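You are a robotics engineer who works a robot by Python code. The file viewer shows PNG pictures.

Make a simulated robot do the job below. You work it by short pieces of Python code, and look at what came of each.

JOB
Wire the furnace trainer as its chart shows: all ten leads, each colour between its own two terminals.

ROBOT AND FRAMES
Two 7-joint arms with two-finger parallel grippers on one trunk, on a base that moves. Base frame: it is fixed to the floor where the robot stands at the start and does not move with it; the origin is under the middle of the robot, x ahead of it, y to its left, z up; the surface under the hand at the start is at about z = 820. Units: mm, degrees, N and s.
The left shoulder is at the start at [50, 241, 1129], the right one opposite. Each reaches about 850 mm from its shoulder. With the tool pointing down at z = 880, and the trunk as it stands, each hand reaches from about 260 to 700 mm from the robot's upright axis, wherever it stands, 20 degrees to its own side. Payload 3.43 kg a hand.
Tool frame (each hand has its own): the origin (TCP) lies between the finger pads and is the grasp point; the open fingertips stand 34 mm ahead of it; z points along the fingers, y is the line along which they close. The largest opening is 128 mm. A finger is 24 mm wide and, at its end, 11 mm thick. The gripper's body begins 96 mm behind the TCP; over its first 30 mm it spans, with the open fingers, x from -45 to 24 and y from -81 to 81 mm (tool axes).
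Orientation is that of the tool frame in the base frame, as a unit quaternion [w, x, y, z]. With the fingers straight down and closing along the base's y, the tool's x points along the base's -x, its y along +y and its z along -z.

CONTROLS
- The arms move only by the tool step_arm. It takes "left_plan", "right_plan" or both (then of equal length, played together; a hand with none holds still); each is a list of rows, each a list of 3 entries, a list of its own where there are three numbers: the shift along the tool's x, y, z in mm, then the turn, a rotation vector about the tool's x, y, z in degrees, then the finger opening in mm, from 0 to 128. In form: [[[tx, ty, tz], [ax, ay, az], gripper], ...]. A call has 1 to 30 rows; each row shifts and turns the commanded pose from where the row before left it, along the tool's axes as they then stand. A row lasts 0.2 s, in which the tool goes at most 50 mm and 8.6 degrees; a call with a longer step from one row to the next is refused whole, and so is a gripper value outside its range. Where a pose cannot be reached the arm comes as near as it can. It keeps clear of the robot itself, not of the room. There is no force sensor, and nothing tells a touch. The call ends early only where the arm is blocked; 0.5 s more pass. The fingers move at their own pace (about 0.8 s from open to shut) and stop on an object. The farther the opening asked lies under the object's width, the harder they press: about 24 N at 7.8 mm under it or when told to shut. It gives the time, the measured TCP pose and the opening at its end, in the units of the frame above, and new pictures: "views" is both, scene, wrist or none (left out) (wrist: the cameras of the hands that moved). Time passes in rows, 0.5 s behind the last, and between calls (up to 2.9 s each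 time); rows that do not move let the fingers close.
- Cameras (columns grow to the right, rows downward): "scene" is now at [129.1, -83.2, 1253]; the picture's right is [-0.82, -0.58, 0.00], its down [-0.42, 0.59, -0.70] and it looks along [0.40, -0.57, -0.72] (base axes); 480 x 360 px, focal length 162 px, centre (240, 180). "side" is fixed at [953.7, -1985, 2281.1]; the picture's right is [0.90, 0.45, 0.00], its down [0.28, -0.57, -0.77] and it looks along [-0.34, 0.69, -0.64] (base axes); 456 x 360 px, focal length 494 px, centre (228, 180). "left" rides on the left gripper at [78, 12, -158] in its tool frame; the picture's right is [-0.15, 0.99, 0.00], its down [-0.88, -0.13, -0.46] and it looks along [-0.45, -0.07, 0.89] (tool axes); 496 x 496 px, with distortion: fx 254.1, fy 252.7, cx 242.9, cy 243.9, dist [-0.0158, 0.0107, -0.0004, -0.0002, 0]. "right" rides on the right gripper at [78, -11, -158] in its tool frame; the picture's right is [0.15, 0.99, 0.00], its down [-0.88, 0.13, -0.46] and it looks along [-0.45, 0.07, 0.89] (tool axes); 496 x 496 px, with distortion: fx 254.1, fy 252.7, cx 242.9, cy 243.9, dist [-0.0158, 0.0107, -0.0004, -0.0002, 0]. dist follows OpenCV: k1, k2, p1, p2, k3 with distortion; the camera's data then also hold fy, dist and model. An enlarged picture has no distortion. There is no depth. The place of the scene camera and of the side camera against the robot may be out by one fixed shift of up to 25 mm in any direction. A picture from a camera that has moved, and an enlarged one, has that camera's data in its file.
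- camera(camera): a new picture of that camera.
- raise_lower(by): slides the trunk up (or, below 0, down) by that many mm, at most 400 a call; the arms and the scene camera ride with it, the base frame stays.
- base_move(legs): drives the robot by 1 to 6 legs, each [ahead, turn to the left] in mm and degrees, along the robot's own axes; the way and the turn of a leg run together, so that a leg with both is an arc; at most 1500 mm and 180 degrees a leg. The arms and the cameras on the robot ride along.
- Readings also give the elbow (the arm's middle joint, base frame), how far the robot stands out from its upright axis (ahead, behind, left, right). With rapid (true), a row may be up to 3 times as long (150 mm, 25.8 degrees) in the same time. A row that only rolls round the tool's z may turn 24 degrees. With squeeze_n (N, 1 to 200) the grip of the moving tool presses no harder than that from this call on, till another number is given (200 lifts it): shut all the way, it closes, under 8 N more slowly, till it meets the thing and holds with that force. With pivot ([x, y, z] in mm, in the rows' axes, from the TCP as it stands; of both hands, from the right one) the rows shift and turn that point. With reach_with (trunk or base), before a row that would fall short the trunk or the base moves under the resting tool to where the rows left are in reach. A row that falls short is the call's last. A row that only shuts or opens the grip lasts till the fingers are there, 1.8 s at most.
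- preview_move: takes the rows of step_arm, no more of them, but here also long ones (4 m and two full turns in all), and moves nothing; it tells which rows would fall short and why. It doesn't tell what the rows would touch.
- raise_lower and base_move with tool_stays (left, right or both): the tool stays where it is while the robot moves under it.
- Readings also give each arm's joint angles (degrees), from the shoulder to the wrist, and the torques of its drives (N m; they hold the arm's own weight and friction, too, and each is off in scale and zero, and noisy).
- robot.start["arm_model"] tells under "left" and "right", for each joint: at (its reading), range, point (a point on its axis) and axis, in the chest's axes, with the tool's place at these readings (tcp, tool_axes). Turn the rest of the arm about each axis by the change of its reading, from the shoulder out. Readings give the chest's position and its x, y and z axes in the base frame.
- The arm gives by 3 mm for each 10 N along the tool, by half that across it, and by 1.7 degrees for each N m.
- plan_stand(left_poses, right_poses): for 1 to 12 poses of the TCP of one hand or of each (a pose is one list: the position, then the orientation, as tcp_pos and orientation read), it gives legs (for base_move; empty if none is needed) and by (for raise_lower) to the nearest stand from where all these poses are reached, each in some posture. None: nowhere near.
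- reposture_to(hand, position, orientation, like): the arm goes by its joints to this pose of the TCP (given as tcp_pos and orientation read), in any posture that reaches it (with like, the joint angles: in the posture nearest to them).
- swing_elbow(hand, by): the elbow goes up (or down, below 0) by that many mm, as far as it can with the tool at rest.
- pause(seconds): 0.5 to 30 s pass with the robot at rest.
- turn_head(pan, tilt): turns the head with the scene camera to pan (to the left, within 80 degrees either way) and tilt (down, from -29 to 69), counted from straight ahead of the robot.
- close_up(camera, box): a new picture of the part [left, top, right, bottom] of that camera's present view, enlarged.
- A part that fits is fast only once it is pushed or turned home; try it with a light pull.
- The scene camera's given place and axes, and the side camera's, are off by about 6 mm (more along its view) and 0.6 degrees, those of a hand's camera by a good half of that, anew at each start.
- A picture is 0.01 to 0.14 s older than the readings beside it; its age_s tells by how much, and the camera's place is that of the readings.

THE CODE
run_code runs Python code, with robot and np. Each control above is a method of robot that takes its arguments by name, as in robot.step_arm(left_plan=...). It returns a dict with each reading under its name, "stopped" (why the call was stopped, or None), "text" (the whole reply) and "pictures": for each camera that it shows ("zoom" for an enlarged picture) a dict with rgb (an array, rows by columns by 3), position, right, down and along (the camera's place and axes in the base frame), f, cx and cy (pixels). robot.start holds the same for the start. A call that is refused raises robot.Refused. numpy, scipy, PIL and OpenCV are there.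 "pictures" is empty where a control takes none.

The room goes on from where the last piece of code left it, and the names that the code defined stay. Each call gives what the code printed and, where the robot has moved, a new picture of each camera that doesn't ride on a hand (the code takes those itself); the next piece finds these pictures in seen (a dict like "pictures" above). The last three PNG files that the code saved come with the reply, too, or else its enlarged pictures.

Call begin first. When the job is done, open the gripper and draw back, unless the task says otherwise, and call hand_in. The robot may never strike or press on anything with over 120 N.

Request:
begin()

```text
The code runs in /workdir/runs/start0.
t: 0.0
left_tcp_pos: [372.2, -13.4, 1157.8]
left_orientation: [0.0, -0.001, 1.0, 0.0]
left_grip_width: 127.9
left_joint angles: [129.7, 8.5, -90.4, 81.3, -51.5, 100.6, -103.6]
left_joint torques: [15.95, 2.19, 7.73, -3.37, 0.04, 0.02, 0.03]
left_elbow: [286.3, 267.4, 1324.9]
right_tcp_pos: [285.9, -413.4, 1049.2]
right_orientation: [0.0, -0.001, 1.0, 0.0]
right_grip_width: 128.0
right_joint angles: [30.8, 108.7, -8.4, 121.8, 116.5, -100.6, 27.8]
right_joint torques: [4.21, 10.79, 3.52, -1.49, -0.11, 0.06, -0.04]
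right_elbow: [18.5, -536.0, 1225.1]
trunk travel left (down, up): [-300.0, 101.0]
robot x, y, heading: [1.7, -0.9, 0.1]
stands out: [418.0, 280.0, 323.0, 606.0]
chest position: [0.4, 0.1, 1129.5]
chest axes: [[1.0, 0.0, 0.0], [0.0, 1.0, 0.0], [0.0, 0.0, 1.0]]
head pan, tilt: [-54.6, 45.9]
at 0 s; pictures: scene, side
```

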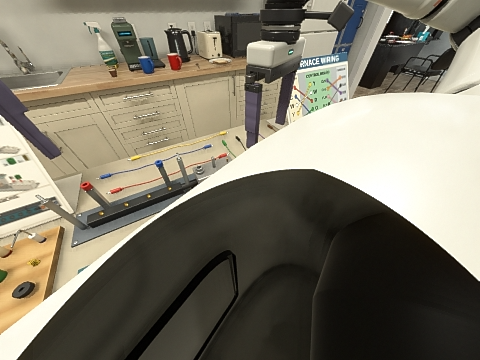

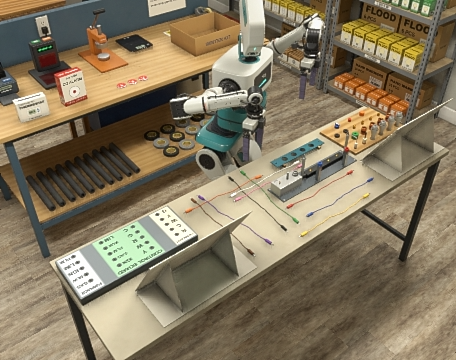

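```python
from PIL import Image
import json
def save(p,name):
    Image.fromarray(np.asarray(p['rgb']).astype('uint8')).save(name)
print({k:v for k,v in robot.start.items() if k not in('pictures','text')})
r=robot.close_up(camera='side',box=[40,180,220,320]); save(r['pictures']['zoom'],'a.png'); print(r['text'])
r=robot.close_up(camera='side',box=[170,130,390,260]); save(r['pictures']['zoom'],'b.png')
r=robot.camera(camera='right'); save(r['pictures']['right'],'c.png'); print(r['text'])
```

```text
{'stopped': None, 't': 0.0, 'left_tcp_pos': [372.2, -13.4, 1157.8], 'left_orientation': [0.0, -0.001, 1.0, 0.0], 'left_grip_width': 127.9, 'left_joint angles': [129.7, 8.5, -90.4, 81.3, -51.5, 100.6, -103.6], 'left_joint torques': [15.95, 2.19, 7.73, -3.37, 0.04, 0.02, 0.03], 'left_elbow': [286.3, 267.4, 1324.9], 'right_tcp_pos': [285.9, -413.4, 1049.2], 'right_orientation': [0.0, -0.001, 1.0, 0.0], 'right_grip_width': 128.0, 'right_joint angles': [30.8, 108.7, -8.4, 121.8, 116.5, -100.6, 27.8], 'right_joint torques': [4.21, 10.79, 3.52, -1.49, -0.11, 0.06, -0.04], 'right_elbow': [18.5, -536.0, 1225.1], 'trunk travel left (down, up)': [-300.0, 101.0], 'robot x, y, heading': [1.7, -0.9, 0.1], 'stands out': [418.0, 280.0, 323.0, 606.0], 'chest position': [0.4, 0.1, 1129.5], 'chest axes': [[1.0, 0.0, 0.0], [0.0, 1.0, 0.0], [0.0, 0.0, 1.0]], 'head pan, tilt': [-54.6, 45.9], 'arm_model': {'left': {'at': [129.72, 8.54, -90.39, 81.28, -51.55, 100.59, -103.62], 'range': [[-66.0, 170.0], [-23.0, 147.0], [-147.0, 147.0], [2.0, 144.0], [-164.0, 164.0], [-115.0, 115.0], [-172.0, 172.0]], 'point': [[50.0, 176.8, 0.0], [50.0, 241.2, 0.0], [120.7, 255.0, 58.8], [288.2, 267.4, 197.7], [325.1, 181.7, 227.6], [372.6, -13.1, 265.3], [372.6, -13.2, 210.3]], 'axis': [[0.0, -1.0, 0.0], [-0.6391, 0.0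, 0.7691], [-0.7606, -0.1485, -0.632], [0.6383, 0.0067, -0.7698], [-0.2324, 0.955, -0.1845], [0.9716, 0.2365, -0.0001], [-0.0001, 0.0008, 1.0]], 'slides': [False, False, False, False, False, False, False], 'tcp': [372.6, -13.3, 29.3], 'tool_axes': [[-1.0, -0.0011, -0.0001], [-0.0011, 1.0, -0.0008], [0.0001, -0.0008, -1.0]]}, 'right': {'at': [30.76, 108.72, -8.37, 121.79, 116.51, -100.6, 27.8], 'range': [[-66.0, 170.0], [-23.0, 147.0], [-147.0, 147.0], [2.0, 144.0], [-164.0, 164.0], [-115.0, 115.0], [-172.0, 172.0]], 'point': [[50.0, -176.7, 0.0], [50.0, -241.1, 0.0], [34.7, -329.2, 25.7], [17.5, -535.7, 93.3], [107.9, -508.2, 119.7], [285.1, -414.5, 157.3], [285.1, -414.5, 102.3]], 'axis': [[0.0, -1.0, 0.0], [-0.8593, 0.0, -0.5114], [-0.1642, -0.9471, 0.2758], [-0.3542, 0.3176, 0.8796], [0.869, 0.4593, 0.1841], [0.4673, -0.8841, -0.0002], [0.0, 0.0002, -1.0]], 'slides': [False, False, False, False, False, False, False], 'tcp': [285.1, -414.4, -78.7], 'tool_axes': [[-1.0, -0.001, 0.0], [-0.001, 1.0, 0.0002], [0.0, 0.0002, -1.0]]}}}
2.53 times; it has an f, cx and cy of its own
taken
at 0 s; pictures: a.png, b.png, c.png
```

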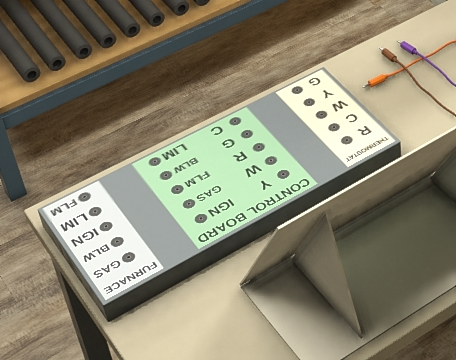

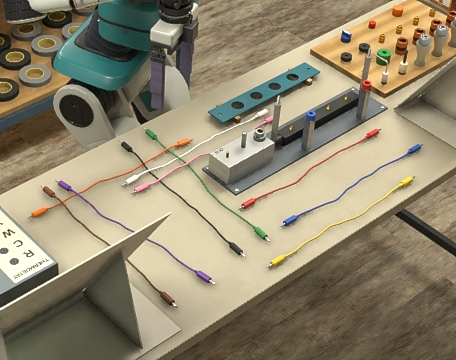

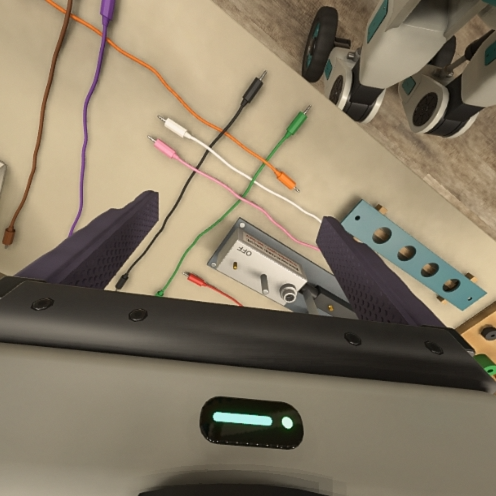

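```python
r=robot.turn_head(pan=-75,tilt=25); save(r['pictures']['scene'],'a.png'); print(r['text'])
print({k:v for k,v in r['pictures']['scene'].items() if k!='rgb'})
r=robot.turn_head(pan=-10,tilt=45); save(r['pictures']['scene'],'b.png')
r=robot.camera(camera='left'); save(r['pictures']['left'],'c.png'); print({k:v for k,v in r['pictures']['left'].items() if k!='rgb'})
```

```text
t: 1.2
left_tcp_pos: [372.2, -13.4, 1157.8]
left_orientation: [0.0, -0.001, 1.0, 0.0]
left_grip_width: 127.9
left_joint angles: [129.7, 8.5, -90.4, 81.3, -51.5, 100.6, -103.6]
left_joint torques: [15.94, 2.17, 7.64, -3.33, 0.05, -0.01, 0.02]
left_elbow: [286.3, 267.4, 1324.9]
right_tcp_pos: [285.9, -413.4, 1049.2]
right_orientation: [0.0, -0.001, 1.0, 0.0]
right_grip_width: 128.0
right_joint angles: [30.8, 108.7, -8.4, 121.8, 116.5, -100.6, 27.8]
right_joint torques: [4.1, 10.8, 3.48, -1.58, -0.09, 0.06, 0.0]
right_elbow: [18.5, -536.0, 1225.1]
trunk travel left (down, up): [-300.0, 101.0]
robot x, y, heading: [1.7, -0.9, 0.1]
stands out: [418.0, 280.0, 323.0, 606.0]
chest position: [0.4, 0.1, 1129.4]
chest axes: [[1.0, 0.0, 0.0], [0.0, 1.0, 0.0], [0.0, 0.0, 1.0]]
head pan, tilt: [-74.9, 25.0]
{'position': array([ 101.3, -116. , 1294.1]), 'right': array([-0.9655, -0.2604,  0.    ]), 'down': array([-0.1099,  0.4073, -0.9067]), 'along': array([ 0.2361, -0.8754, -0.4218]), 'f': 161.9, 'cx': 240.0, 'cy': 180.0, 'age_s': 0.049}
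{'position': array([ 294.5,   -1.9, 1314.6]), 'right': array([1.447e-01, 9.895e-01, 1.000e-04]), 'down': array([ 0.8814, -0.129 ,  0.4543]), 'along': array([ 0.4496, -0.0658, -0.8908]), 'f': 254.1, 'cx': 242.9, 'cy': 243.9, 'fy': 252.7, 'dist': array([-0.0158,  0.0107, -0.0004, -0.0002,  0.    ]), 'model': 'radial', 'age_s': 0.043}
at 3 s; pictures: scene, side, a.png, b.png, c.png
```

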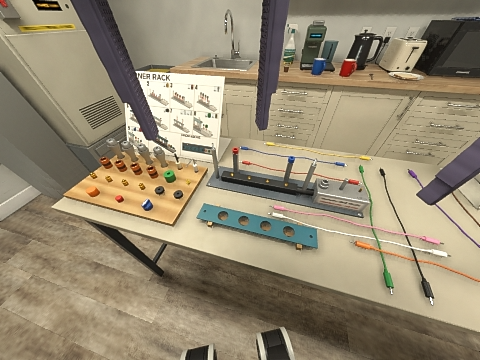

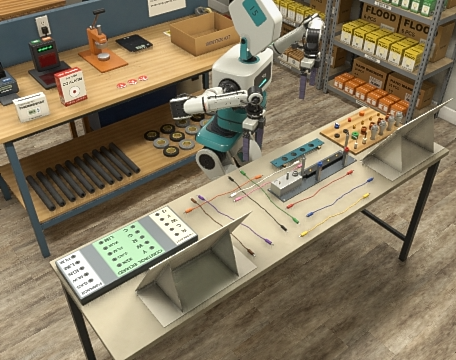

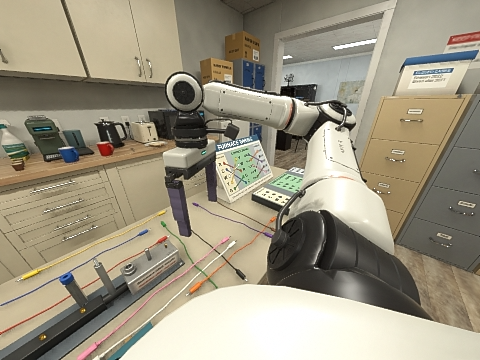

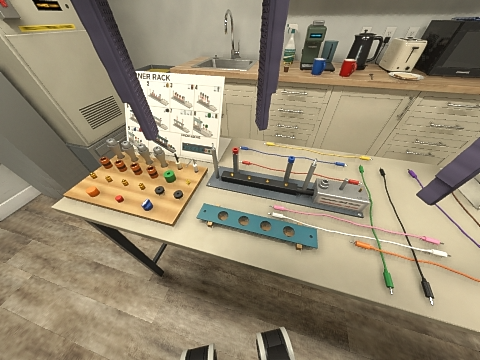

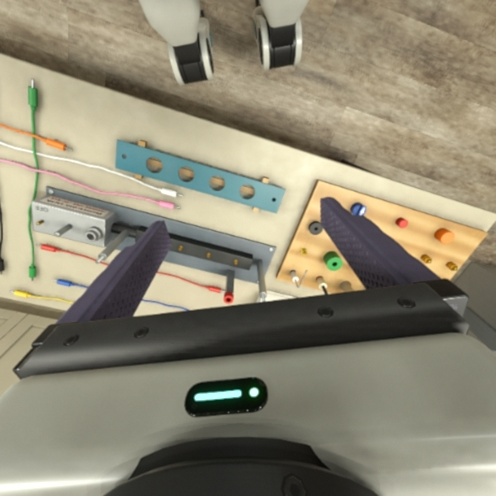

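```python
import cv2
from scipy.spatial.transform import Rotation as Rot
def ray(p,u,v):
    if 'dist' in p and p.get('dist') is not None:
        K=np.array([[p['f'],0,p['cx']],[0,p['fy'],p['cy']],[0,0,1.]])
        x,y=cv2.undistortPoints(np.array([[[u,v]]],float),K,np.array(p['dist'],float))[0,0]
    else:
        x=(u-p['cx'])/p['f']; y=(v-p['cy'])/p.get('fy',p['f'])
    d=np.array(p['along'])+x*np.array(p['right'])+y*np.array(p['down'])
    return np.array(p['position'],float),d/np.linalg.norm(d)
def bp(p,u,v,z=820):
    o,d=ray(p,u,v); return o+d*(z-o[2])/d[2]
def proj(p,X):
    d=np.array(X,float)-np.array(p['position'])
    x=d@np.array(p['right']);y=d@np.array(p['down']);z=d@np.array(p['along'])
    x/=z;y/=z
    if 'dist' in p and p.get('dist') is not None:
        k1,k2,p1,p2,k3=p['dist'];r2=x*x+y*y;s=1+k1*r2+k2*r2*r2+k3*r2**3
        x,y=x*s+2*p1*x*y+p2*(r2+2*x*x),y*s+p1*(r2+2*y*y)+2*p2*x*y
    return np.array([p['cx']+p['f']*x,p['cy']+p.get('fy',p['f'])*y])
np.set_printoptions(precision=1,suppress=True,linewidth=160)
side=seen['side']
for nm,uv in dict(c1=(48,268),c2=(449,151),c3=(137,375),p1=(56,263),p2=(165,206),p3=(197,236),p4=(82,300),near=(270,153),far=(300,250)).items():
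    print(nm,bp(side,*uv,z=820 if nm[0]!='p' else 860))
r=robot.turn_head(pan=-75,tilt=25)
r=robot.close_up(camera='scene',box=[205,130,305,205]); save(r['pictures']['zoom'],'a.png')
```

```text
c1 [ -217.5 -1175.9   820. ]
c2 [1051.9  302.   820. ]
c3 [  336.4 -1386.5   820. ]
p1 [ -175.5 -1165.9   860. ]
p2 [  22.2 -713.9  860. ]
p3 [ 230.2 -807.5  860. ]
p4 [   21.7 -1256.5   860. ]
near [ 256.  -112.7  820. ]
far [ 613.4 -659.5  820. ]
at 5 s; pictures: scene, side, a.png
```

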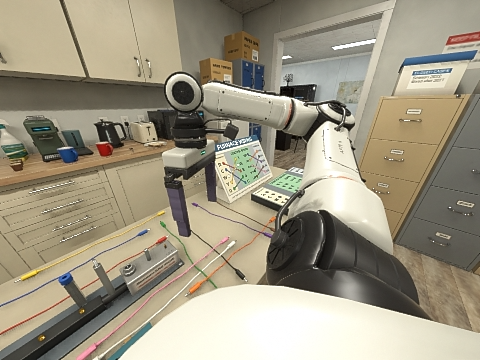

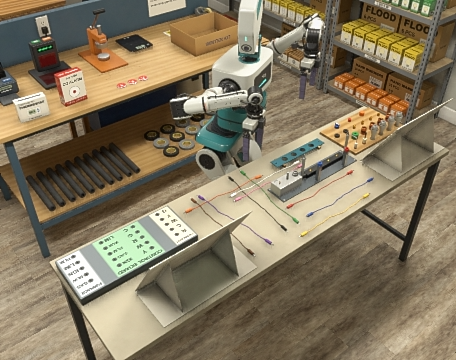

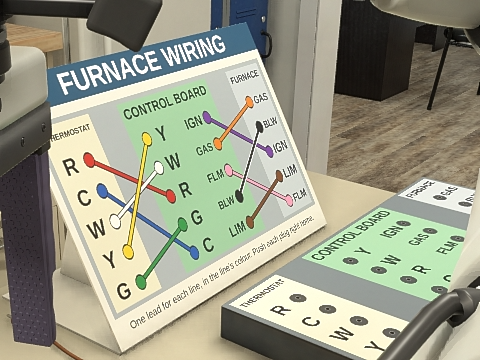

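```python
r=robot.close_up(camera='right',box=[135,50,335,250]); save(r['pictures']['zoom'],'a.png'); zz=r['pictures']['zoom']; print({k:v for k,v in zz.items() if k!='rgb'}, zz['rgb'].shape)
r=robot.close_up(camera='right',box=[140,95,220,175]); save(r['pictures']['zoom'],'b.png'); zb=r['pictures']['zoom']; print({k:v for k,v in zb.items() if k!='rgb'})
r=robot.close_up(camera='side',box=[150,0,380,200]); save(r['pictures']['zoom'],'c.png')
```

```text
{'position': array([ 208.4, -426.4, 1208.3]), 'right': array([-0.1,  1. , -0. ]), 'down': array([0.9, 0.1, 0.5]), 'along': array([ 0.5,  0.1, -0.9]), 'f': 623.6, 'cx': 267.3, 'cy': 480.8, 'age_s': 0.048} (496, 496, 3)
{'position': array([ 208.4, -426.4, 1208.3]), 'right': array([-0.1,  1. , -0. ]), 'down': array([0.9, 0.1, 0.5]), 'along': array([ 0.5,  0.1, -0.9]), 'f': 1555.2, 'cx': 634.2, 'cy': 920.1, 'age_s': 0.048}
at 5 s; pictures: a.png, b.png, c.png
```

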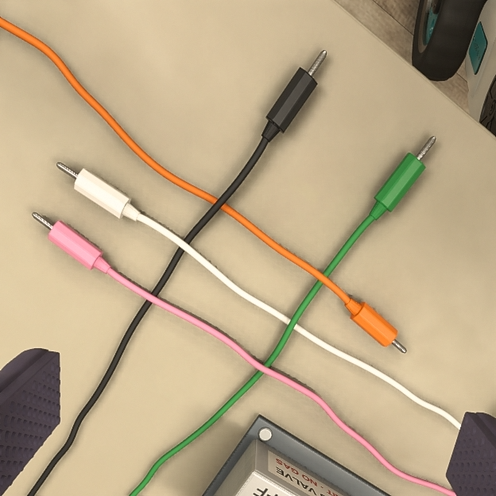

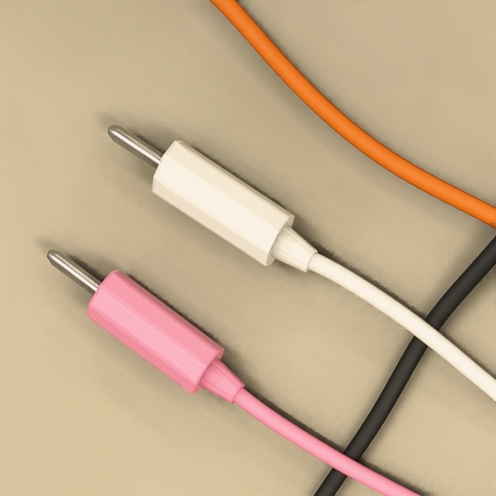

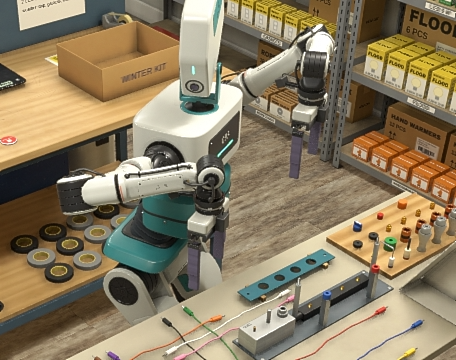

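```python
pts=dict(tip=(48,253),front=(103,291),back=(209,372),rel=(239,395),s1=(87,313),s2=(118,270))
P={k:bp(zb,*v,z=827) for k,v in pts.items()}
for a,b in [('tip','front'),('front','back'),('back','rel'),('s1','s2')]: print(a,b,np.linalg.norm(P[a]-P[b]))
# table edge from right zoom
e1=bp(zz,333,0);e2=bp(zz,495,135);print(e1,e2,np.degrees(np.arctan2(*(e2-e1)[[1,0]])))
pl=robot.camera(camera='left')['pictures']['left']
e3=bp(pl,0,55);e4=bp(pl,300,150);print(e3,e4,np.degrees(np.arctan2(*(e4-e1)[[1,0]])))
AM=robot.start['arm_model']
def fk(h,q):
    m=AM[h];R=np.eye(3);t=np.zeros(3);pts=[]
    for i in range(7):
        a=np.array(m['axis'][i]);a=a/np.linalg.norm(a);p=np.array(m['point'][i])
        pts.append(R@p+t)
        Ri=Rot.from_rotvec(a*np.radians(q[i]-m['at'][i])).as_matrix()
        t=R@(p-Ri@p)+t;R=R@Ri
    return R@np.array(m['tcp'])+t,R@np.array(m['tool_axes']).T,pts
for h in('left','right'):
    p,R,pts=fk(h,[0]*7);print(h,p,'\n',R.round(2),'\n',np.array(pts))
r=robot.turn_head(pan=-24,tilt=69); save(r['pictures']['scene'],'a.png')
```

```text
tip front 13.739164314023219
front back 28.166094750862634
back rel 8.213227558241746
s1 s2 12.478892436036787
[ 132.3 -404.4  820. ] [ 177.6 -305.6  820. ] 65.37759723667855
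[ 155.2 -369.5  820. ] [366.3  93.9 820. ] 64.84064132425951
left [  50.1  241.1 -846. ] 
 [[-1. -0.  0.]
 [-0.  1. -0.]
 [-0. -0. -1.]] 
 [[  50.   176.8    0. ]
 [  50.   241.2    0. ]
 [  50.   241.2  -93. ]
 [  70.1  241.1 -310. ]
 [  50.2  241.1 -405.9]
 [  50.2  241.1 -610. ]
 [  50.1  241.1 -665. ]]
right [  50.  -241.  -846.1] 
 [[-1.  0. -0.]
 [ 0.  1. -0.]
 [ 0. -0. -1.]] 
 [[  50.  -176.7    0. ]
 [  50.  -241.1    0. ]
 [  50.  -241.2  -93. ]
 [  70.  -241.1 -310.1]
 [  50.  -241.1 -406.1]
 [  50.1 -241.1 -610.1]
 [  50.1 -241.1 -665.1]]
at 6 s; pictures: scene, side, a.png
```

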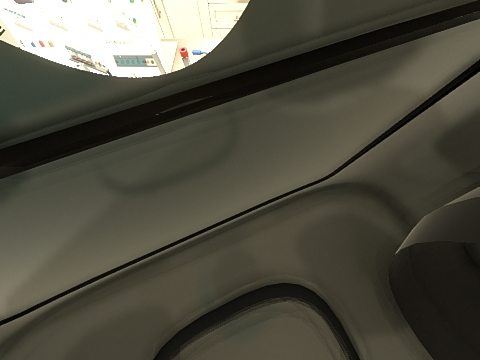

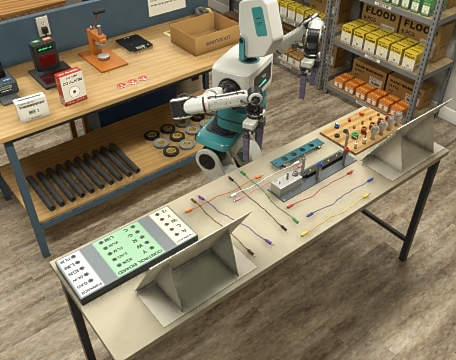

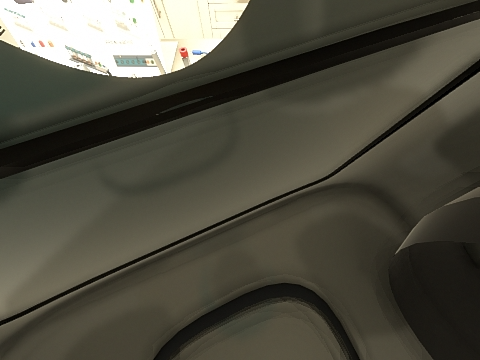

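```python
r=robot.turn_head(pan=-24,tilt=42)
TH=-25.0
RT=Rot.from_euler('z',TH,degrees=True).as_matrix()  # table frame -> base
def T2B(v): return RT@np.array(v,float)
def B2T(v): return RT.T@np.array(v,float)
def projN(p,X):
    d=X-np.array(p['position'])
    x=d@np.array(p['right']);y=d@np.array(p['down']);z=d@np.array(p['along'])
    bad=z<1;z=np.where(bad,1,z);x=x/z;y=y/z
    if p.get('dist') is not None:
        k1,k2,p1,p2,k3=p['dist'];r2=x*x+y*y;s=1+k1*r2+k2*r2*r2+k3*r2**3
        x,y=x*s+2*p1*x*y+p2*(r2+2*x*x),y*s+p1*(r2+2*y*y)+2*p2*x*y
    return np.where(bad,-99,p['cx']+p['f']*x),np.where(bad,-99,p['cy']+p.get('fy',p['f'])*y)
def topview(ps,X0,X1,Y0,Y1,z=825,s=1.0,grid=50,name=None):
    # image: up = +X(table), left=+Y
    if isinstance(ps,dict): ps=[ps]
    W=int((Y1-Y0)*s);H=int((X1-X0)*s)
    Yg,Xg=np.meshgrid(Y1-np.arange(W)/s,X1-np.arange(H)/s)
    P=np.stack([Xg,Yg,np.full_like(Xg,z)],-1)@RT.T
    out=np.zeros((H,W,3),'uint8')
    for p in ps:
        u,v=projN(p,P);rgb=np.asarray(p['rgb']).astype('uint8')
        im=cv2.remap(rgb,u.astype('float32'),v.astype('float32'),cv2.INTER_CUBIC)
        m=(u>=1)&(v>=1)&(u<rgb.shape[1]-2)&(v<rgb.shape[0]-2)
        out[m]=im[m]
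    if grid:
        ov=out.copy()
        for x in range(int(np.ceil(X0/grid))*grid,int(X1),grid):
            r_=int(round((X1-x)*s));cv2.line(ov,(0,r_),(W,r_),(0,0,255),1)
        for y in range(int(np.ceil(Y0/grid))*grid,int(Y1),grid):
            c=int(round((Y1-y)*s));cv2.line(ov,(c,0),(c,H),(0,0,255),1)
        out=cv2.addWeighted(ov,0.2,out,0.8,0)
        for x in range(int(np.ceil(X0/grid))*grid,int(X1),grid):
            cv2.putText(out,str(x),(2,int((X1-x)*s)+4),0,0.38,(0,0,200),1)
        for y in range(int(np.ceil(Y0/grid))*grid,int(Y1),grid):
            cv2.putText(out,str(y),(int((Y1-y)*s)-14,12),0,0.38,(0,0,200),1)
    if name: Image.fromarray(out).save(name)
    return out
zs=[robot.close_up(camera='side',box=b)['pictures']['zoom'] for b in ([40,180,200,310],[150,170,290,290],[170,140,300,240],[260,120,390,250])]
_=topview([seen['side']]+zs,200,950,-1250,350,s=0.9,grid=100,name='a.png')
```

```text
at 8 s; pictures: scene, side, a.png
```

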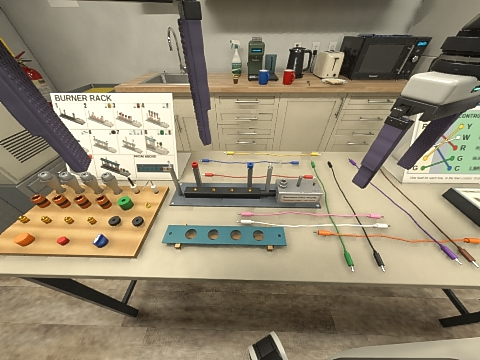

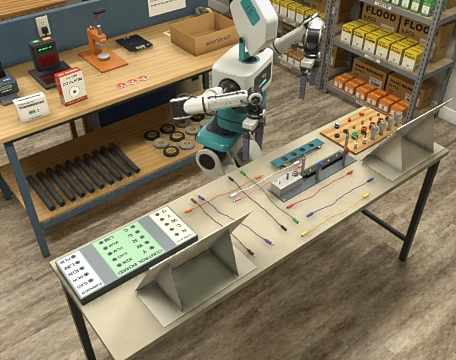

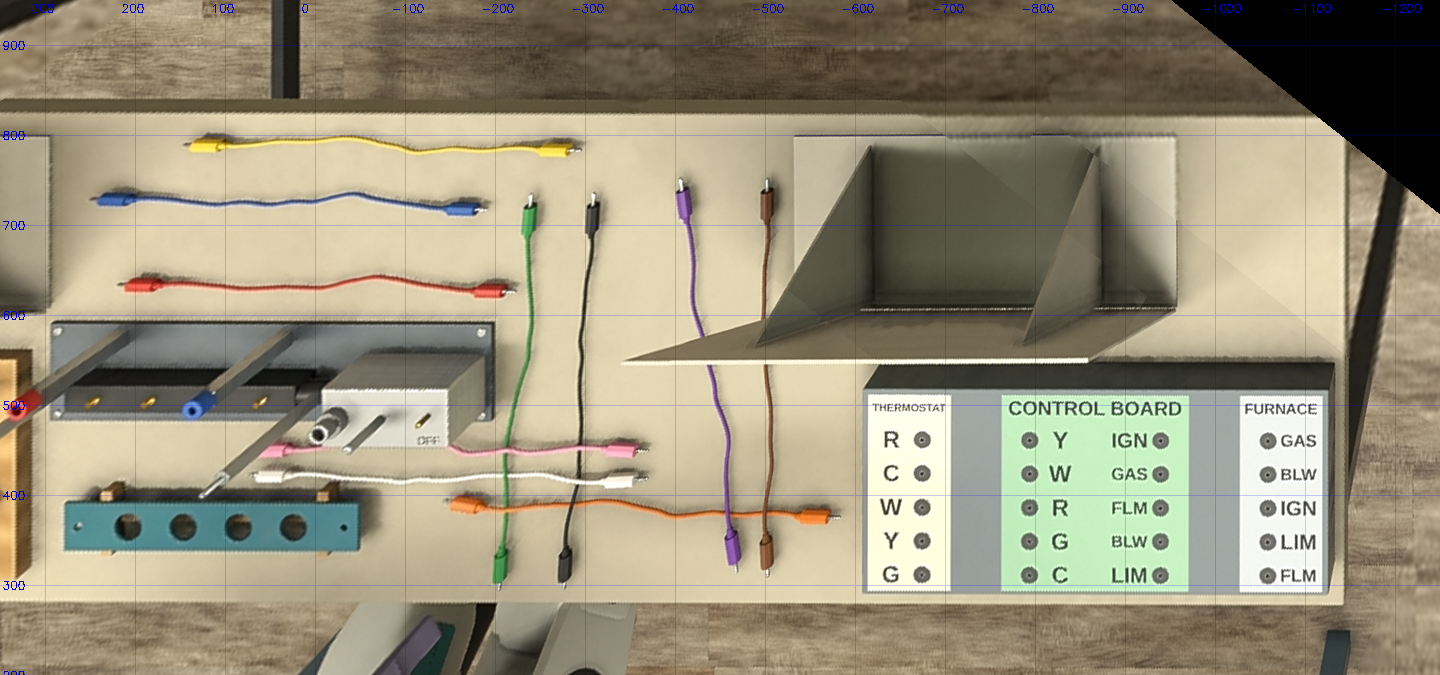

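```python
lib=r'''
from scipy.optimize import least_squares
from scipy.spatial.transform import Slerp
Z=np.array([0,0,1.])
def unit(v): v=np.array(v,float); return v/np.linalg.norm(v)
def hv(az): return np.array([np.cos(np.radians(az)),np.sin(np.radians(az)),0.])
def ori(az,tilt):
    h=hv(az);t=np.radians(tilt)
    z=np.sin(t)*h-np.cos(t)*Z;x=np.cos(t)*h+np.sin(t)*Z
    return np.stack([x,np.cross(z,x),z],1)
def q2R(q): return Rot.from_quat([q[1],q[2],q[3],q[0]]).as_matrix()
def R2q(R): q=Rot.from_matrix(R).as_quat(); return [float(q[3]),float(q[0]),float(q[1]),float(q[2])]
def rodr(a,t):
    K=np.array([[0,-a[2],a[1]],[a[2],0,-a[0]],[-a[1],a[0],0]]);return np.eye(3)+np.sin(t)*K+(1-np.cos(t))*K@K
_AM={h:dict(ax=[unit(a) for a in AM[h]['axis']],pt=np.array(AM[h]['point']),at=np.array(AM[h]['at']),tcp=np.array(AM[h]['tcp']),R=np.array(AM[h]['tool_axes']).T,rng=np.array(AM[h]['range'])) for h in AM}
def fk(h,q):
    m=_AM[h];R=np.eye(3);t=np.zeros(3);pts=[]
    for i in range(7):
        p=m['pt'][i];pts.append(R@p+t)
        Ri=rodr(m['ax'][i],np.radians(q[i]-m['at'][i]))
        t=R@(p-Ri@p)+t;R=R@Ri
    return R@m['tcp']+t,R@m['R'],pts
def ik(h,p,R,q0,wq=0.02,wl=1.0,elbow_z=None):
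    rng=_AM[h]['rng'];q0=np.clip(np.array(q0,float),rng[:,0]+.5,rng[:,1]-.5)
    def f(q):
        pp,RR,pts=fk(h,q)
        m=np.minimum(q-rng[:,0],rng[:,1]-q)
        e=[pp-p,Rot.from_matrix(RR@R.T).as_rotvec()*300,wq*(q-q0),wl*0.1*np.maximum(0,20-m)]
        if elbow_z is not None: e.append([0.02*(pts[3][2]-elbow_z)])
        return np.concatenate(e)
    s=least_squares(f,q0,bounds=(rng[:,0],rng[:,1]),max_nfev=60)
    return s.x,np.linalg.norm(s.fun[:6]),fk(h,s.x)[2][3]
'''
exec(lib); open('lib1.py','w').write(lib)
# study in chest frame, chest z 1200
cz=1200
def study(h,seq,q0):
    q=q0
    for (p,az,t) in seq:
        R=ori(az,t);tcp=np.array(p,float)-28*R[:,2]-[0,0,cz]
        q,e,el=ik(h,tcp,R,q,elbow_z=-80)
        print(h,p,az,t,q.round(0),round(e,1),(el+[0,0,cz]).round(0))
seqR=[((450,-200,900),180,0),((700,-200,826),180,-45),((450,-200,900),135,-20),((450,-200,826),90,-45),((450,-100,900),90,0),((450,-60,880),90,45),((330,-60,880),90,45),((330,60,880),90,45),((480,-190,880),90,45)]
study('right',seqR,AM['right']['at'])
study('right',seqR,[30,60,-8,100,-63,100,-150])
seqL=[((p[0],-p[1],p[2]),-az,t) for p,az,t in seqR]
study('left',seqL,AM['left']['at'])
study('left',seqL,[30.8,108.7,8.4,121.8,-116.5,-100.6,-27.8])
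```

```text
right (450, -200, 900) 180 0 [-66. 142.  52. 105. 104. -64.  57.] 0.1 [ 288. -418. 1292.]
right (700, -200, 826) 180 -45 [-66. 147.  30.  97.  35. -25. 109.] 99.0 [ 300. -402. 1292.]
right (450, -200, 900) 135 -20 [-66. 147.  53. 118.  80. -71. 128.] 9.5 [ 300. -397. 1298.]
right (450, -200, 826) 90 -45 [-66. 147.  46. 116.  84. -80. 166.] 157.5 [ 300. -398. 1296.]
right (450, -100, 900) 90 0 [-66. 147.  56. 109. 103. -60. 157.] 46.9 [ 300. -396. 1299.]
right (450, -60, 880) 90 45 [-66. 143.  36. 106. 164. -24.  93.] 27.4 [ 290. -417. 1289.]
right (330, -60, 880) 90 45 [-66. 135.  30. 127. 154.  -9.  95.] 0.3 [ 265. -452. 1277.]
right (330, 60, 880) 90 45 [-66. 147.  41. 129.  91.  -4. 172.] 55.7 [ 300. -399. 1295.]
right (480, -190, 880) 90 45 [-58. 147.   1. 112.  73.  30. 172.] 106.4 [ 282. -410. 1319.]
right (450, -200, 900) 180 0 [  68.   43.  -69.  105. -104.  100. -122.] 0.0 [ 275. -440. 1119.]
right (700, -200, 826) 180 -45 [  71.   33.  -95.   77. -147.   47. -109.] 0.0 [ 305. -394. 1111.]
right (450, -200, 900) 135 -20 [  78.   40.  -86.  116. -117.  101.  -60.] 0.0 [ 296. -423. 1148.]
right (450, -200, 826) 90 -45 [  84.    7. -117.   79. -103.  105.  -15.] 0.0 [ 357. -260. 1157.]
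right (450, -100, 900) 90 0 [  76.   28.  -79.   99. -101.   96.  -21.] 0.0 [ 325. -372. 1136.]
right (450, -60, 880) 90 45 [ 63.  49. -79. 100. -74.  52. -54.] 0.0 [ 245. -464. 1106.]
right (330, -60, 880) 90 45 [ 59.  62. -84. 127. -88.  42. -38.] 0.0 [ 189. -507. 1119.]
right (330, 60, 880) 90 45 [  70.   39.  -95.  122. -108.   39.   -8.] 0.0 [ 287. -421. 1110.]
right (480, -190, 880) 90 45 [ 61.  58. -73.  87. -60.  64. -76.] 0.0 [ 209. -496. 1118.]
left (450, 200, 900) -180 0 [  75.   45.  -78.  105. -100.   94. -121.] 0.0 [ 277.  445. 1144.]
left (700, 200, 826) -180 -45 [  72.   33.  -97.   77. -147.   47. -108.] 0.0 [ 307.  393. 1115.]
left (450, 200, 900) -135 -20 [  78.   40.  -86.  116. -117.  101.  -60.] 0.0 [ 297.  423. 1149.]
left (450, 200, 826) -90 -45 [  84.    7. -117.   79. -103.  105.  -15.] 0.0 [ 357.  260. 1157.]
left (450, 100, 900) -90 0 [  76.   28.  -79.   99. -101.   96.  -21.] 0.0 [ 324.  372. 1136.]
left (450, 60, 880) -90 45 [ 63.  49. -79. 100. -74.  52. -54.] 0.0 [ 245.  463. 1105.]
left (330, 60, 880) -90 45 [ 59.  62. -84. 127. -88.  42. -38.] 0.0 [ 189.  507. 1119.]
left (330, -60, 880) -90 45 [  70.   39.  -95.  122. -108.   38.   -8.] 0.0 [ 287.  421. 1110.]
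left (480, 190, 880) -90 45 [ 61.  58. -73.  87. -60.  64. -76.] 0.0 [ 209.  495. 1118.]
left (450, 200, 900) -180 0 [ -66.  142.   52.  105.  -76.   64. -122.] 0.1 [ 288.  418. 1292.]
left (700, 200, 826) -180 -45 [ -66.  147.   30.   97. -145.   25.  -71.] 99.1 [ 300.  402. 1292.]
left (450, 200, 900) -135 -20 [ -66.  147.   53.  118. -100.   71.  -52.] 9.6 [ 300.  397. 1298.]
left (450, 200, 826) -90 -45 [-66. 147.  46. 116. -96.  80. -14.] 157.5 [ 300.  398. 1296.]
left (450, 100, 900) -90 0 [-66. 147.  56. 109. -77.  60. -23.] 47.0 [ 300.  396. 1299.]
left (450, 60, 880) -90 45 [ -66.  147.   30.  103.    7.   25. -109.] 10.8 [ 300.  402. 1292.]
left (330, 60, 880) -90 45 [-66. 135.  30. 127. -25.   9. -86.] 0.1 [ 265.  452. 1277.]
left (330, -60, 880) -90 45 [-66. 147.  41. 129. -94.   5.  -2.] 55.7 [ 300.  399. 1295.]
left (480, 190, 880) -90 45 [ -66.  140.   22.   87.    7.   46. -119.] 0.2 [ 277.  437. 1281.]
at 8 s; pictures: none, as the robot has not moved
```

```python
lib=r'''
S={}
def upd(r,quiet=False):
    for k,v in r.items():
        if k not in('pictures','text'): S[k]=v
    if r.get('stopped') and not quiet: print('STOPPED:',r['stopped'])
    return r
def pose(h):
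    return B2T(S[h+'_tcp_pos']), RT.T@q2R(S[h+'_orientation'])
def azt(R):
    y=R[:,1];az=np.degrees(np.arctan2(y[1],y[0]))+90
    az=(az+180)%360-180
    h=hv(az);t=np.degrees(np.arctan2(R[:,2]@h,-R[2,2]))
    return az,t,np.degrees(np.arcsin(y[2]))
GP=np.array([0,0,28.])
def gp(h):
    p,R=pose(h);return p+R@GP
def basep():
    x,y,a=S['robot x, y, heading'];p=B2T([x,y,0]);return np.array([p[0],p[1],a-TH])
def status():
    for h in('left','right'):
        p,R=pose(h);print(h,'gp',gp(h),'az/tilt/roll',np.array(azt(R)),'grip',S[h+'_grip_width'],'q',np.array(S[h+'_joint angles']).round(0),'elb',B2T(S[h+'_elbow']).round(0))
    print('base',basep(),'chest z',S['chest position'][2],'t',S['t'])
def tp(p):
    # picture with its camera data in the table frame
    q=dict(p)
    for k in('position','right','down','along'): q[k]=B2T(p[k])
    q['T']=True
    return q
def repost(h,g,az,t,like=None):
    R=ori(az,t);p=np.array(g,float)-R@GP
    kw=dict(like=[float(x) for x in like]) if like is not None else {}
    return upd(robot.reposture_to(hand=h,position=[float(x) for x in T2B(p)],orientation=R2q(RT@R),**kw))
'''
exec(lib); open('lib2.py','w').write(lib)
upd(robot.raise_lower(by=70))
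r=upd(robot.base_move(legs=[[0,-25]])); status(); print(r['text'])
```

```text
left gp [ 373.4  -18.  1199.6] az/tilt/roll [179.3  -0.   -0.1] grip 127.9 q [ 130.    8.  -90.   81.  -52.  101. -104.] elb [ 292.  262. 1393.]
right gp [ 280.4 -418.5 1093.3] az/tilt/roll [179.3  -0.   -0.1] grip 128.0 q [  30.  109.   -8.  122.  117. -101.   28.] elb [   9. -537. 1291.]
base [-2.5  0.2 -0.8] chest z 1196.9 t 10.9
t: 10.9
left_tcp_pos: [330.8, -174.0, 1227.6]
left_orientation: [0.0, 0.222, 0.975, -0.001]
left_grip_width: 127.9
left_joint angles: [129.6, 8.5, -90.1, 81.0, -51.7, 101.0, -103.6]
left_joint torques: [15.43, 2.31, 7.83, -3.18, 0.06, -0.12, 0.01]
left_elbow: [375.1, 113.7, 1393.1]
right_tcp_pos: [77.3, -497.8, 1121.3]
right_orientation: [0.0, 0.222, 0.975, -0.001]
right_grip_width: 128.0
right_joint angles: [30.2, 108.7, -7.5, 121.5, 116.7, -100.9, 27.8]
right_joint torques: [3.86, 10.5, 3.49, -1.78, -0.13, -0.03, 0.05]
right_elbow: [-218.5, -490.7, 1290.9]
trunk travel left (down, up): [-368.0, 33.0]
robot x, y, heading: [-2.2, 1.2, -25.8]
stands out: [418.0, 280.0, 323.0, 605.0]
chest position: [0.1, 0.0, 1196.9]
chest axes: [[0.9002, -0.4354, -0.0003], [0.4354, 0.9002, -0.0003], [0.0004, 0.0002, 1.0]]
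head pan, tilt: [-24.0, 42.1]
at 11 s; pictures: scene, side
```

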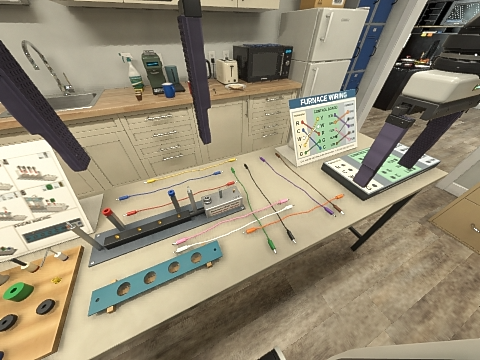

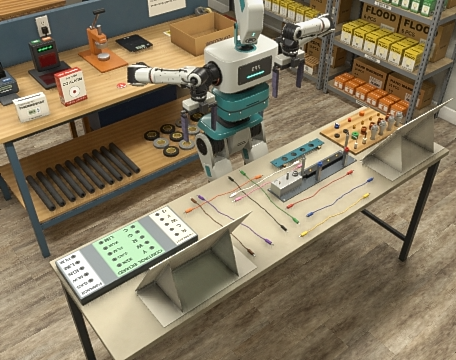

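```python
lib=r'''
GRIP={'left':128,'right':128}
def path_poses(g0,R0,wps,smax,amax,tool=GP):
    # wps: list of (g,R) ; returns per-waypoint step counts
    ns=[];g,R=g0,R0
    for g1,R1 in wps:
        ang=np.degrees(Rot.from_matrix(R.T@R1).magnitude())
        d=np.linalg.norm(g1-g)+np.radians(ang)*np.linalg.norm(tool)
        ns.append(max(1,int(np.ceil(d/smax)),int(np.ceil(ang/amax))));g,R=g1,R1
    return ns
def mkrows(h,wps,ns,grip):
    p,R=pose(h);g=p+R@GP;rows=[]
    for (g1,R1),n in zip(wps,ns):
        g0,R0=g.copy(),R.copy();rv=Rot.from_matrix(R0.T@R1).as_rotvec()
        for i in range(1,n+1):
            Rn=R0@Rot.from_rotvec(rv*i/n).as_matrix();gn=g0+(g1-g0)*i/n;pn=gn-Rn@GP
            rows.append([[float(x) for x in R.T@(pn-p)],[float(x) for x in np.degrees(Rot.from_matrix(R.T@Rn).as_rotvec())],float(grip)])
            p,R,g=pn,Rn,gn
    return rows
def W(g,az=None,t=None):
    if t is None: return (np.array(g,float),az)
    return (np.array(g,float),ori(az,t))
def plan(left=None,right=None,smax=35,amax=7):
    d={k:v for k,v in(('left',left),('right',right)) if v is not None}
    for h in d:
        if isinstance(d[h],tuple): d[h]=[d[h]]
        R=pose(h)[1];o=[]
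        for g,R1 in d[h]:
            R=R if R1 is None else R1;o.append((g,R))
        d[h]=o
    nn={h:path_poses(gp(h),pose(h)[1],d[h],smax,amax) for h in d}
    if len(d)==2:
        assert len(nn['left'])==len(nn['right'])
        m=[max(a,b) for a,b in zip(nn['left'],nn['right'])];nn={h:m for h in d}
    return {h:mkrows(h,d[h],nn[h],GRIP[h]) for h in d}
def run_rows(rows,**kw):
    n=len(next(iter(rows.values())));r=None
    for i in range(0,n,30):
        r=upd(robot.step_arm(**{h+'_plan':rows[h][i:i+30] for h in rows},**kw))
        if r['stopped']: raise RuntimeError('stopped: '+str(r['stopped'])+'\n'+r['text'][:400])
    return r
def move(left=None,right=None,smax=35,amax=7,gl=None,gr=None,**kw):
    if gl is not None: GRIP['left']=gl
    if gr is not None: GRIP['right']=gr
    return run_rows(plan(left,right,smax,amax),**kw)
def preview(left=None,right=None,smax=48,amax=8.4):
    rows=plan(left,right,smax,amax)
    r=robot.preview_move(**{h+'_plan':rows[h][:30] for h in rows});print(r['text'][:600]);return r
def rel(h,d,n=1,**kw):
    R=pose(h)[1];v=R.T@np.array(d,float)/n
    return run_rows({h:[[[float(x) for x in v],[0,0,0],float(GRIP[h])]]*n},**kw)
def grip(h,w,n=1,**kw):
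    GRIP[h]=w
    return run_rows({h:[[[0,0,0],[0,0,0],float(w)]]*n},**kw)
def cam(c,name=None):
    p=tp(robot.camera(camera=c)['pictures'][c])
    if name: save(p,name)
    return p
def zoom(c,box,name=None):
    p=tp(robot.close_up(camera=c,box=[int(round(b)) for b in box])['pictures']['zoom'])
    if name: save(p,name)
    return p
def zoomat(c,X,half,name=None,base=None):
    p=base or cam(c);u,v=proj(p,X);H,Wd=p['rgb'].shape[:2];hy=half*H/Wd
    u=np.clip(u,half,Wd-half);v=np.clip(v,hy,H-hy)
    return zoom(c,[u-half,v-hy,u+half,v+hy],name)
def topview(ps,X0,X1,Y0,Y1,z=825,s=1.0,grid=50,name=None):
    if isinstance(ps,dict): ps=[ps]
    W_=int((Y1-Y0)*s);H=int((X1-X0)*s)
    Yg,Xg=np.meshgrid(Y1-np.arange(W_)/s,X1-np.arange(H)/s)
    P=np.stack([Xg,Yg,np.full_like(Xg,z)],-1)
    out=np.zeros((H,W_,3),'uint8')
    for p in ps:
        if not p.get('T'): p=tp(p)
        u,v=projN(p,P);rgb=np.asarray(p['rgb']).astype('uint8')
        im=cv2.remap(rgb,u.astype('float32'),v.astype('float32'),cv2.INTER_CUBIC)
        m=(u>=1)&(v>=1)&(u<rgb.shape[1]-2)&(v<rgb.shape[0]-2)
        out[m]=im[m]
    if grid:
        ov=out.copy()
        for x in range(int(np.ceil(X0/grid))*grid,int(X1),grid):
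            r_=int(round((X1-x)*s));cv2.line(ov,(0,r_),(W_,r_),(0,0,255),1)
        for y in range(int(np.ceil(Y0/grid))*grid,int(Y1),grid):
            c=int(round((Y1-y)*s));cv2.line(ov,(c,0),(c,H),(0,0,255),1)
        out=cv2.addWeighted(ov,0.2,out,0.8,0)
        for x in range(int(np.ceil(X0/grid))*grid,int(X1),grid):
            cv2.putText(out,str(x),(2,int((X1-x)*s)+4),0,0.38,(0,0,200),1)
        for y in range(int(np.ceil(Y0/grid))*grid,int(Y1),grid):
            cv2.putText(out,str(y),(int((Y1-y)*s)-14,12),0,0.38,(0,0,200),1)
    if name: Image.fromarray(out).save(name)
    return out
def mosaic(ims,name,cols=None):
    ims=[np.asarray(i['rgb'] if isinstance(i,dict) else i).astype('uint8') for i in ims]
    cols=cols or len(ims);H=max(i.shape[0] for i in ims);W_=max(i.shape[1] for i in ims)
    rows=int(np.ceil(len(ims)/cols));o=np.zeros((H*rows,W_*cols,3),'uint8')
    for k,i in enumerate(ims): o[k//cols*H:k//cols*H+i.shape[0],k%cols*W_:k%cols*W_+i.shape[1]]=i
    Image.fromarray(o).save(name)
def tri(obs):
    A=np.zeros((3,3));b=np.zeros(3);rs=[ray(p,*uv) for p,uv in obs]
    for o,d in rs: M=np.eye(3)-np.outer(d,d);A+=M;b+=M@o
    X=np.linalg.solve(A,b)
    return X,np.array([np.linalg.norm(np.cross(X-o,d)) for o,d in rs])
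'''
exec(lib); open('lib3.py','w').write(lib)
move(left=W((400,200,1130),-90,20)); status()
try:
    r=repost('right',(400,-330,1080),135,0,like=[85,45,-75,115,-105,100,-70])
except robot.Refused as e: print(e)
status()
```

```text
left gp [ 399.7  199.4 1129.4] az/tilt/roll [-90.1  20.1   0.2] grip 127.9 q [ 133.   59. -109.  107.  -51.   86.  -41.] elb [ 192.  494. 1311.]
right gp [ 280.1 -418.9 1093.3] az/tilt/roll [179.2  -0.1   0. ] grip 128.0 q [  30.  109.   -8.  122.  117. -101.   28.] elb [   9. -537. 1291.]
base [-2.6  0.1 -0.8] chest z 1196.9 t 14.1
left gp [ 399.8  200.5 1129.4] az/tilt/roll [-90.2  19.7   0.1] grip 127.9 q [ 133.   59. -110.  107.  -51.   86.  -42.] elb [ 186.  492. 1312.]
right gp [ 400.2 -331.6 1080.5] az/tilt/roll [135.    0.2  -0.3] grip 128.0 q [112.  65. -89. 107. -74. 107. -91.] elb [ 182. -515. 1256.]
base [-2.6  0.1 -0.8] chest z 1199.0 t 20.0
at 20 s; pictures: scene, side
```

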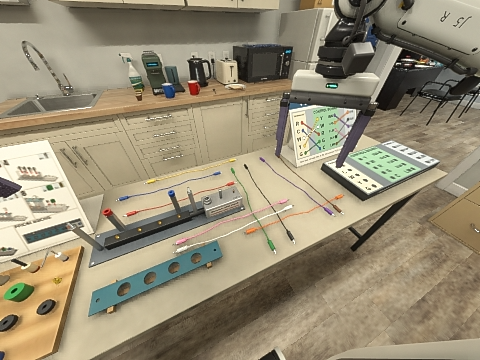

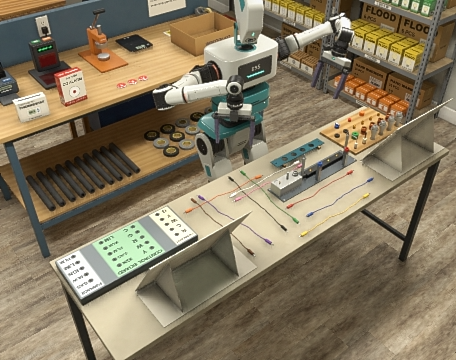

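```python
move(left=W((380,60,1080),-90,45),right=W((380,-60,1080),90,45),gl=12.5,gr=12.5); status()
r=upd(robot.turn_head(pan=0,tilt=35))
pl=cam('left');pr=cam('right');ps=cam('scene')
z1=zoomat('scene',(380,0,1100),60,base=ps)
z2=zoomat('left',gp('left'),60,base=pl);z3=zoomat('right',gp('right'),60,base=pr)
mosaic([pl,pr],'a.png');mosaic([z2,z3],'b.png');save(z1,'c.png')
```

```text
left gp [ 378.5   60.1 1079.3] az/tilt/roll [-89.8  45.    0. ] grip 12.5 q [ 118.   60. -108.  122.  -48.   50.  -40.] elb [ 214.  498. 1270.]
right gp [ 379.4  -58.2 1078.7] az/tilt/roll [90.2 45.2  0.4] grip 12.8 q [100.  58. -89. 120. -57.  57. -35.] elb [ 220. -498. 1226.]
base [-2.6  0.1 -0.8] chest z 1194.9 t 22.3
at 24 s; pictures: scene, side, a.png, b.png, c.png
```

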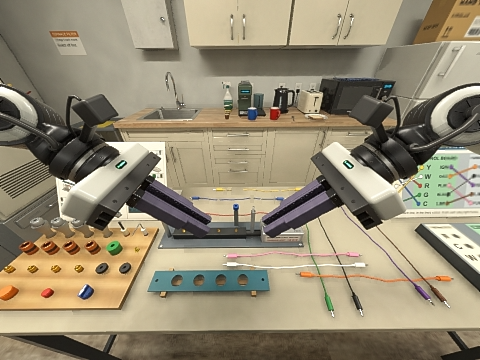

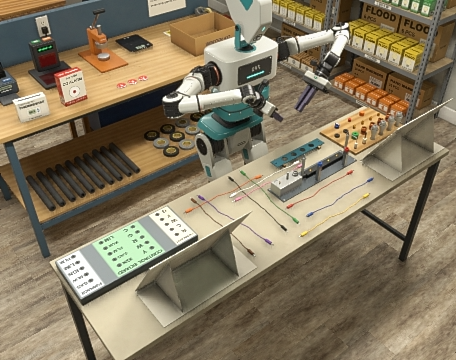

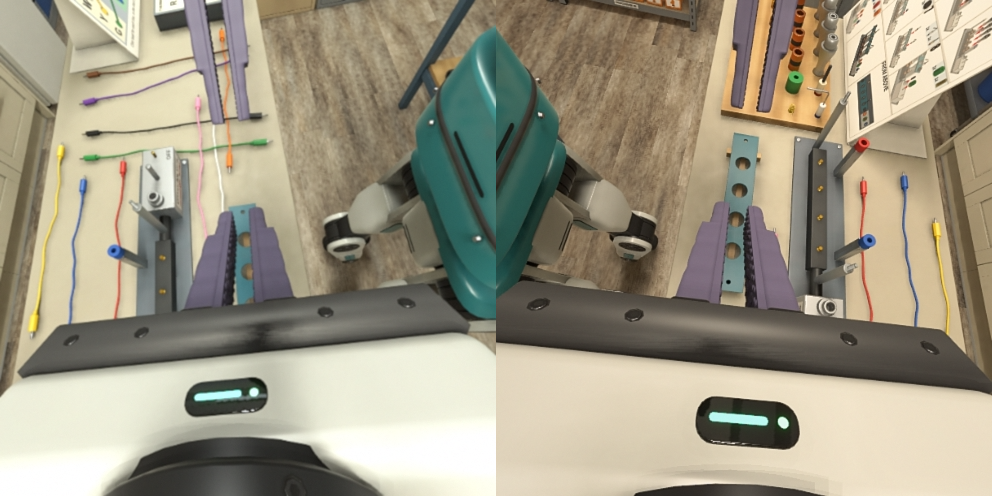

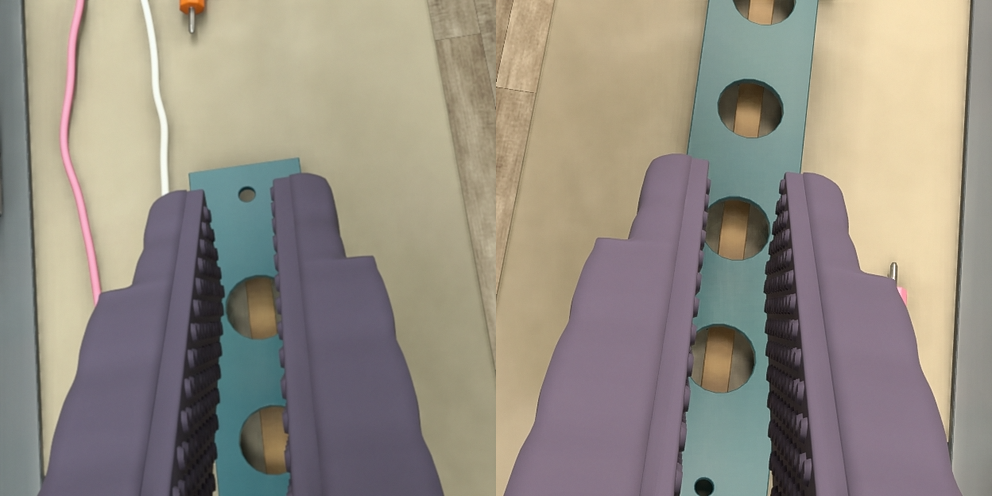

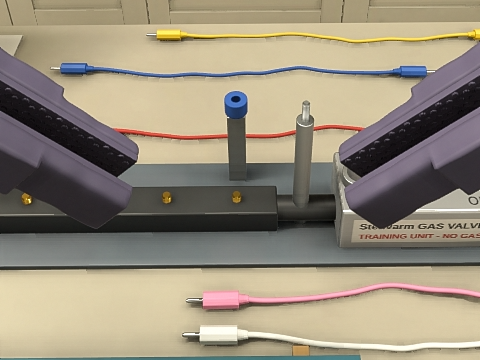

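```python
lib=r'''
def planeview(p,O,ex,ey,x0,x1,y0,y1,s=8,grid=10,name=None,marks=()):
    # image right = ex, image down = ey
    W_=int((x1-x0)*s);H=int((y1-y0)*s)
    xg,yg=np.meshgrid(x0+np.arange(W_)/s,y0+np.arange(H)/s)
    P=np.array(O)+xg[...,None]*np.array(ex)+yg[...,None]*np.array(ey)
    u,v=projN(p,P);out=cv2.remap(np.asarray(p['rgb']).astype('uint8'),u.astype('float32'),v.astype('float32'),cv2.INTER_CUBIC)
    if grid:
        ov=out.copy()
        xs=range(int(np.ceil(x0/grid))*grid,int(x1)+1,grid);ys=range(int(np.ceil(y0/grid))*grid,int(y1)+1,grid)
        for x in xs: c=int(round((x-x0)*s));cv2.line(ov,(c,0),(c,H),(0,255,255),1)
        for y in ys: c=int(round((y-y0)*s));cv2.line(ov,(0,c),(W_,c),(0,255,255),1)
        out=cv2.addWeighted(ov,0.35,out,0.65,0)
        for x in xs: cv2.putText(out,str(x),(int((x-x0)*s)-8,12),0,0.4,(255,0,0),1)
        for y in ys: cv2.putText(out,str(y),(2,int((y-y0)*s)+4),0,0.4,(255,0,0),1)
    for (a,b) in marks: cv2.drawMarker(out,(int(round((a-x0)*s)),int(round((b-y0)*s))),(255,0,0),cv2.MARKER_CROSS,10,1)
    if name: Image.fromarray(out).save(name)
    return out
def gam(im,g=0.6): return (255*(np.asarray(im)/255.)**g).astype('uint8')
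'''
exec(lib); open('lib4.py','w').write(lib)
move(left=W((380,60,1080),-90,45),right=W((380,-60,1080),90,45),gl=128,gr=128); grip('left',128)
ims=[]
ps=cam('scene')
for h,sg in(('left',1),('right',-1)):
    p,R=pose(h)
    sg=1 if R[0,1]>0 else -1
    O=p+R[:,1]*64*sg
    z=zoomat('scene',O+R[:,2]*15,30,base=ps)
    ims.append(gam(planeview(z,O,R[:,0],R[:,2],-30,30,-15,45)))
for h in('left','right'):
    p,R=pose(h);sg=-1 if h=='left' else 1
    O=p+R[:,1]*64*sg
    z=zoomat(h,O+R[:,2]*15,45)
    ims.append(gam(planeview(z,O,R[:,0],R[:,2],-30,30,-15,45)))
mosaic(ims,'a.png',2)
```

```text
at 25 s; pictures: scene, side, a.png
```

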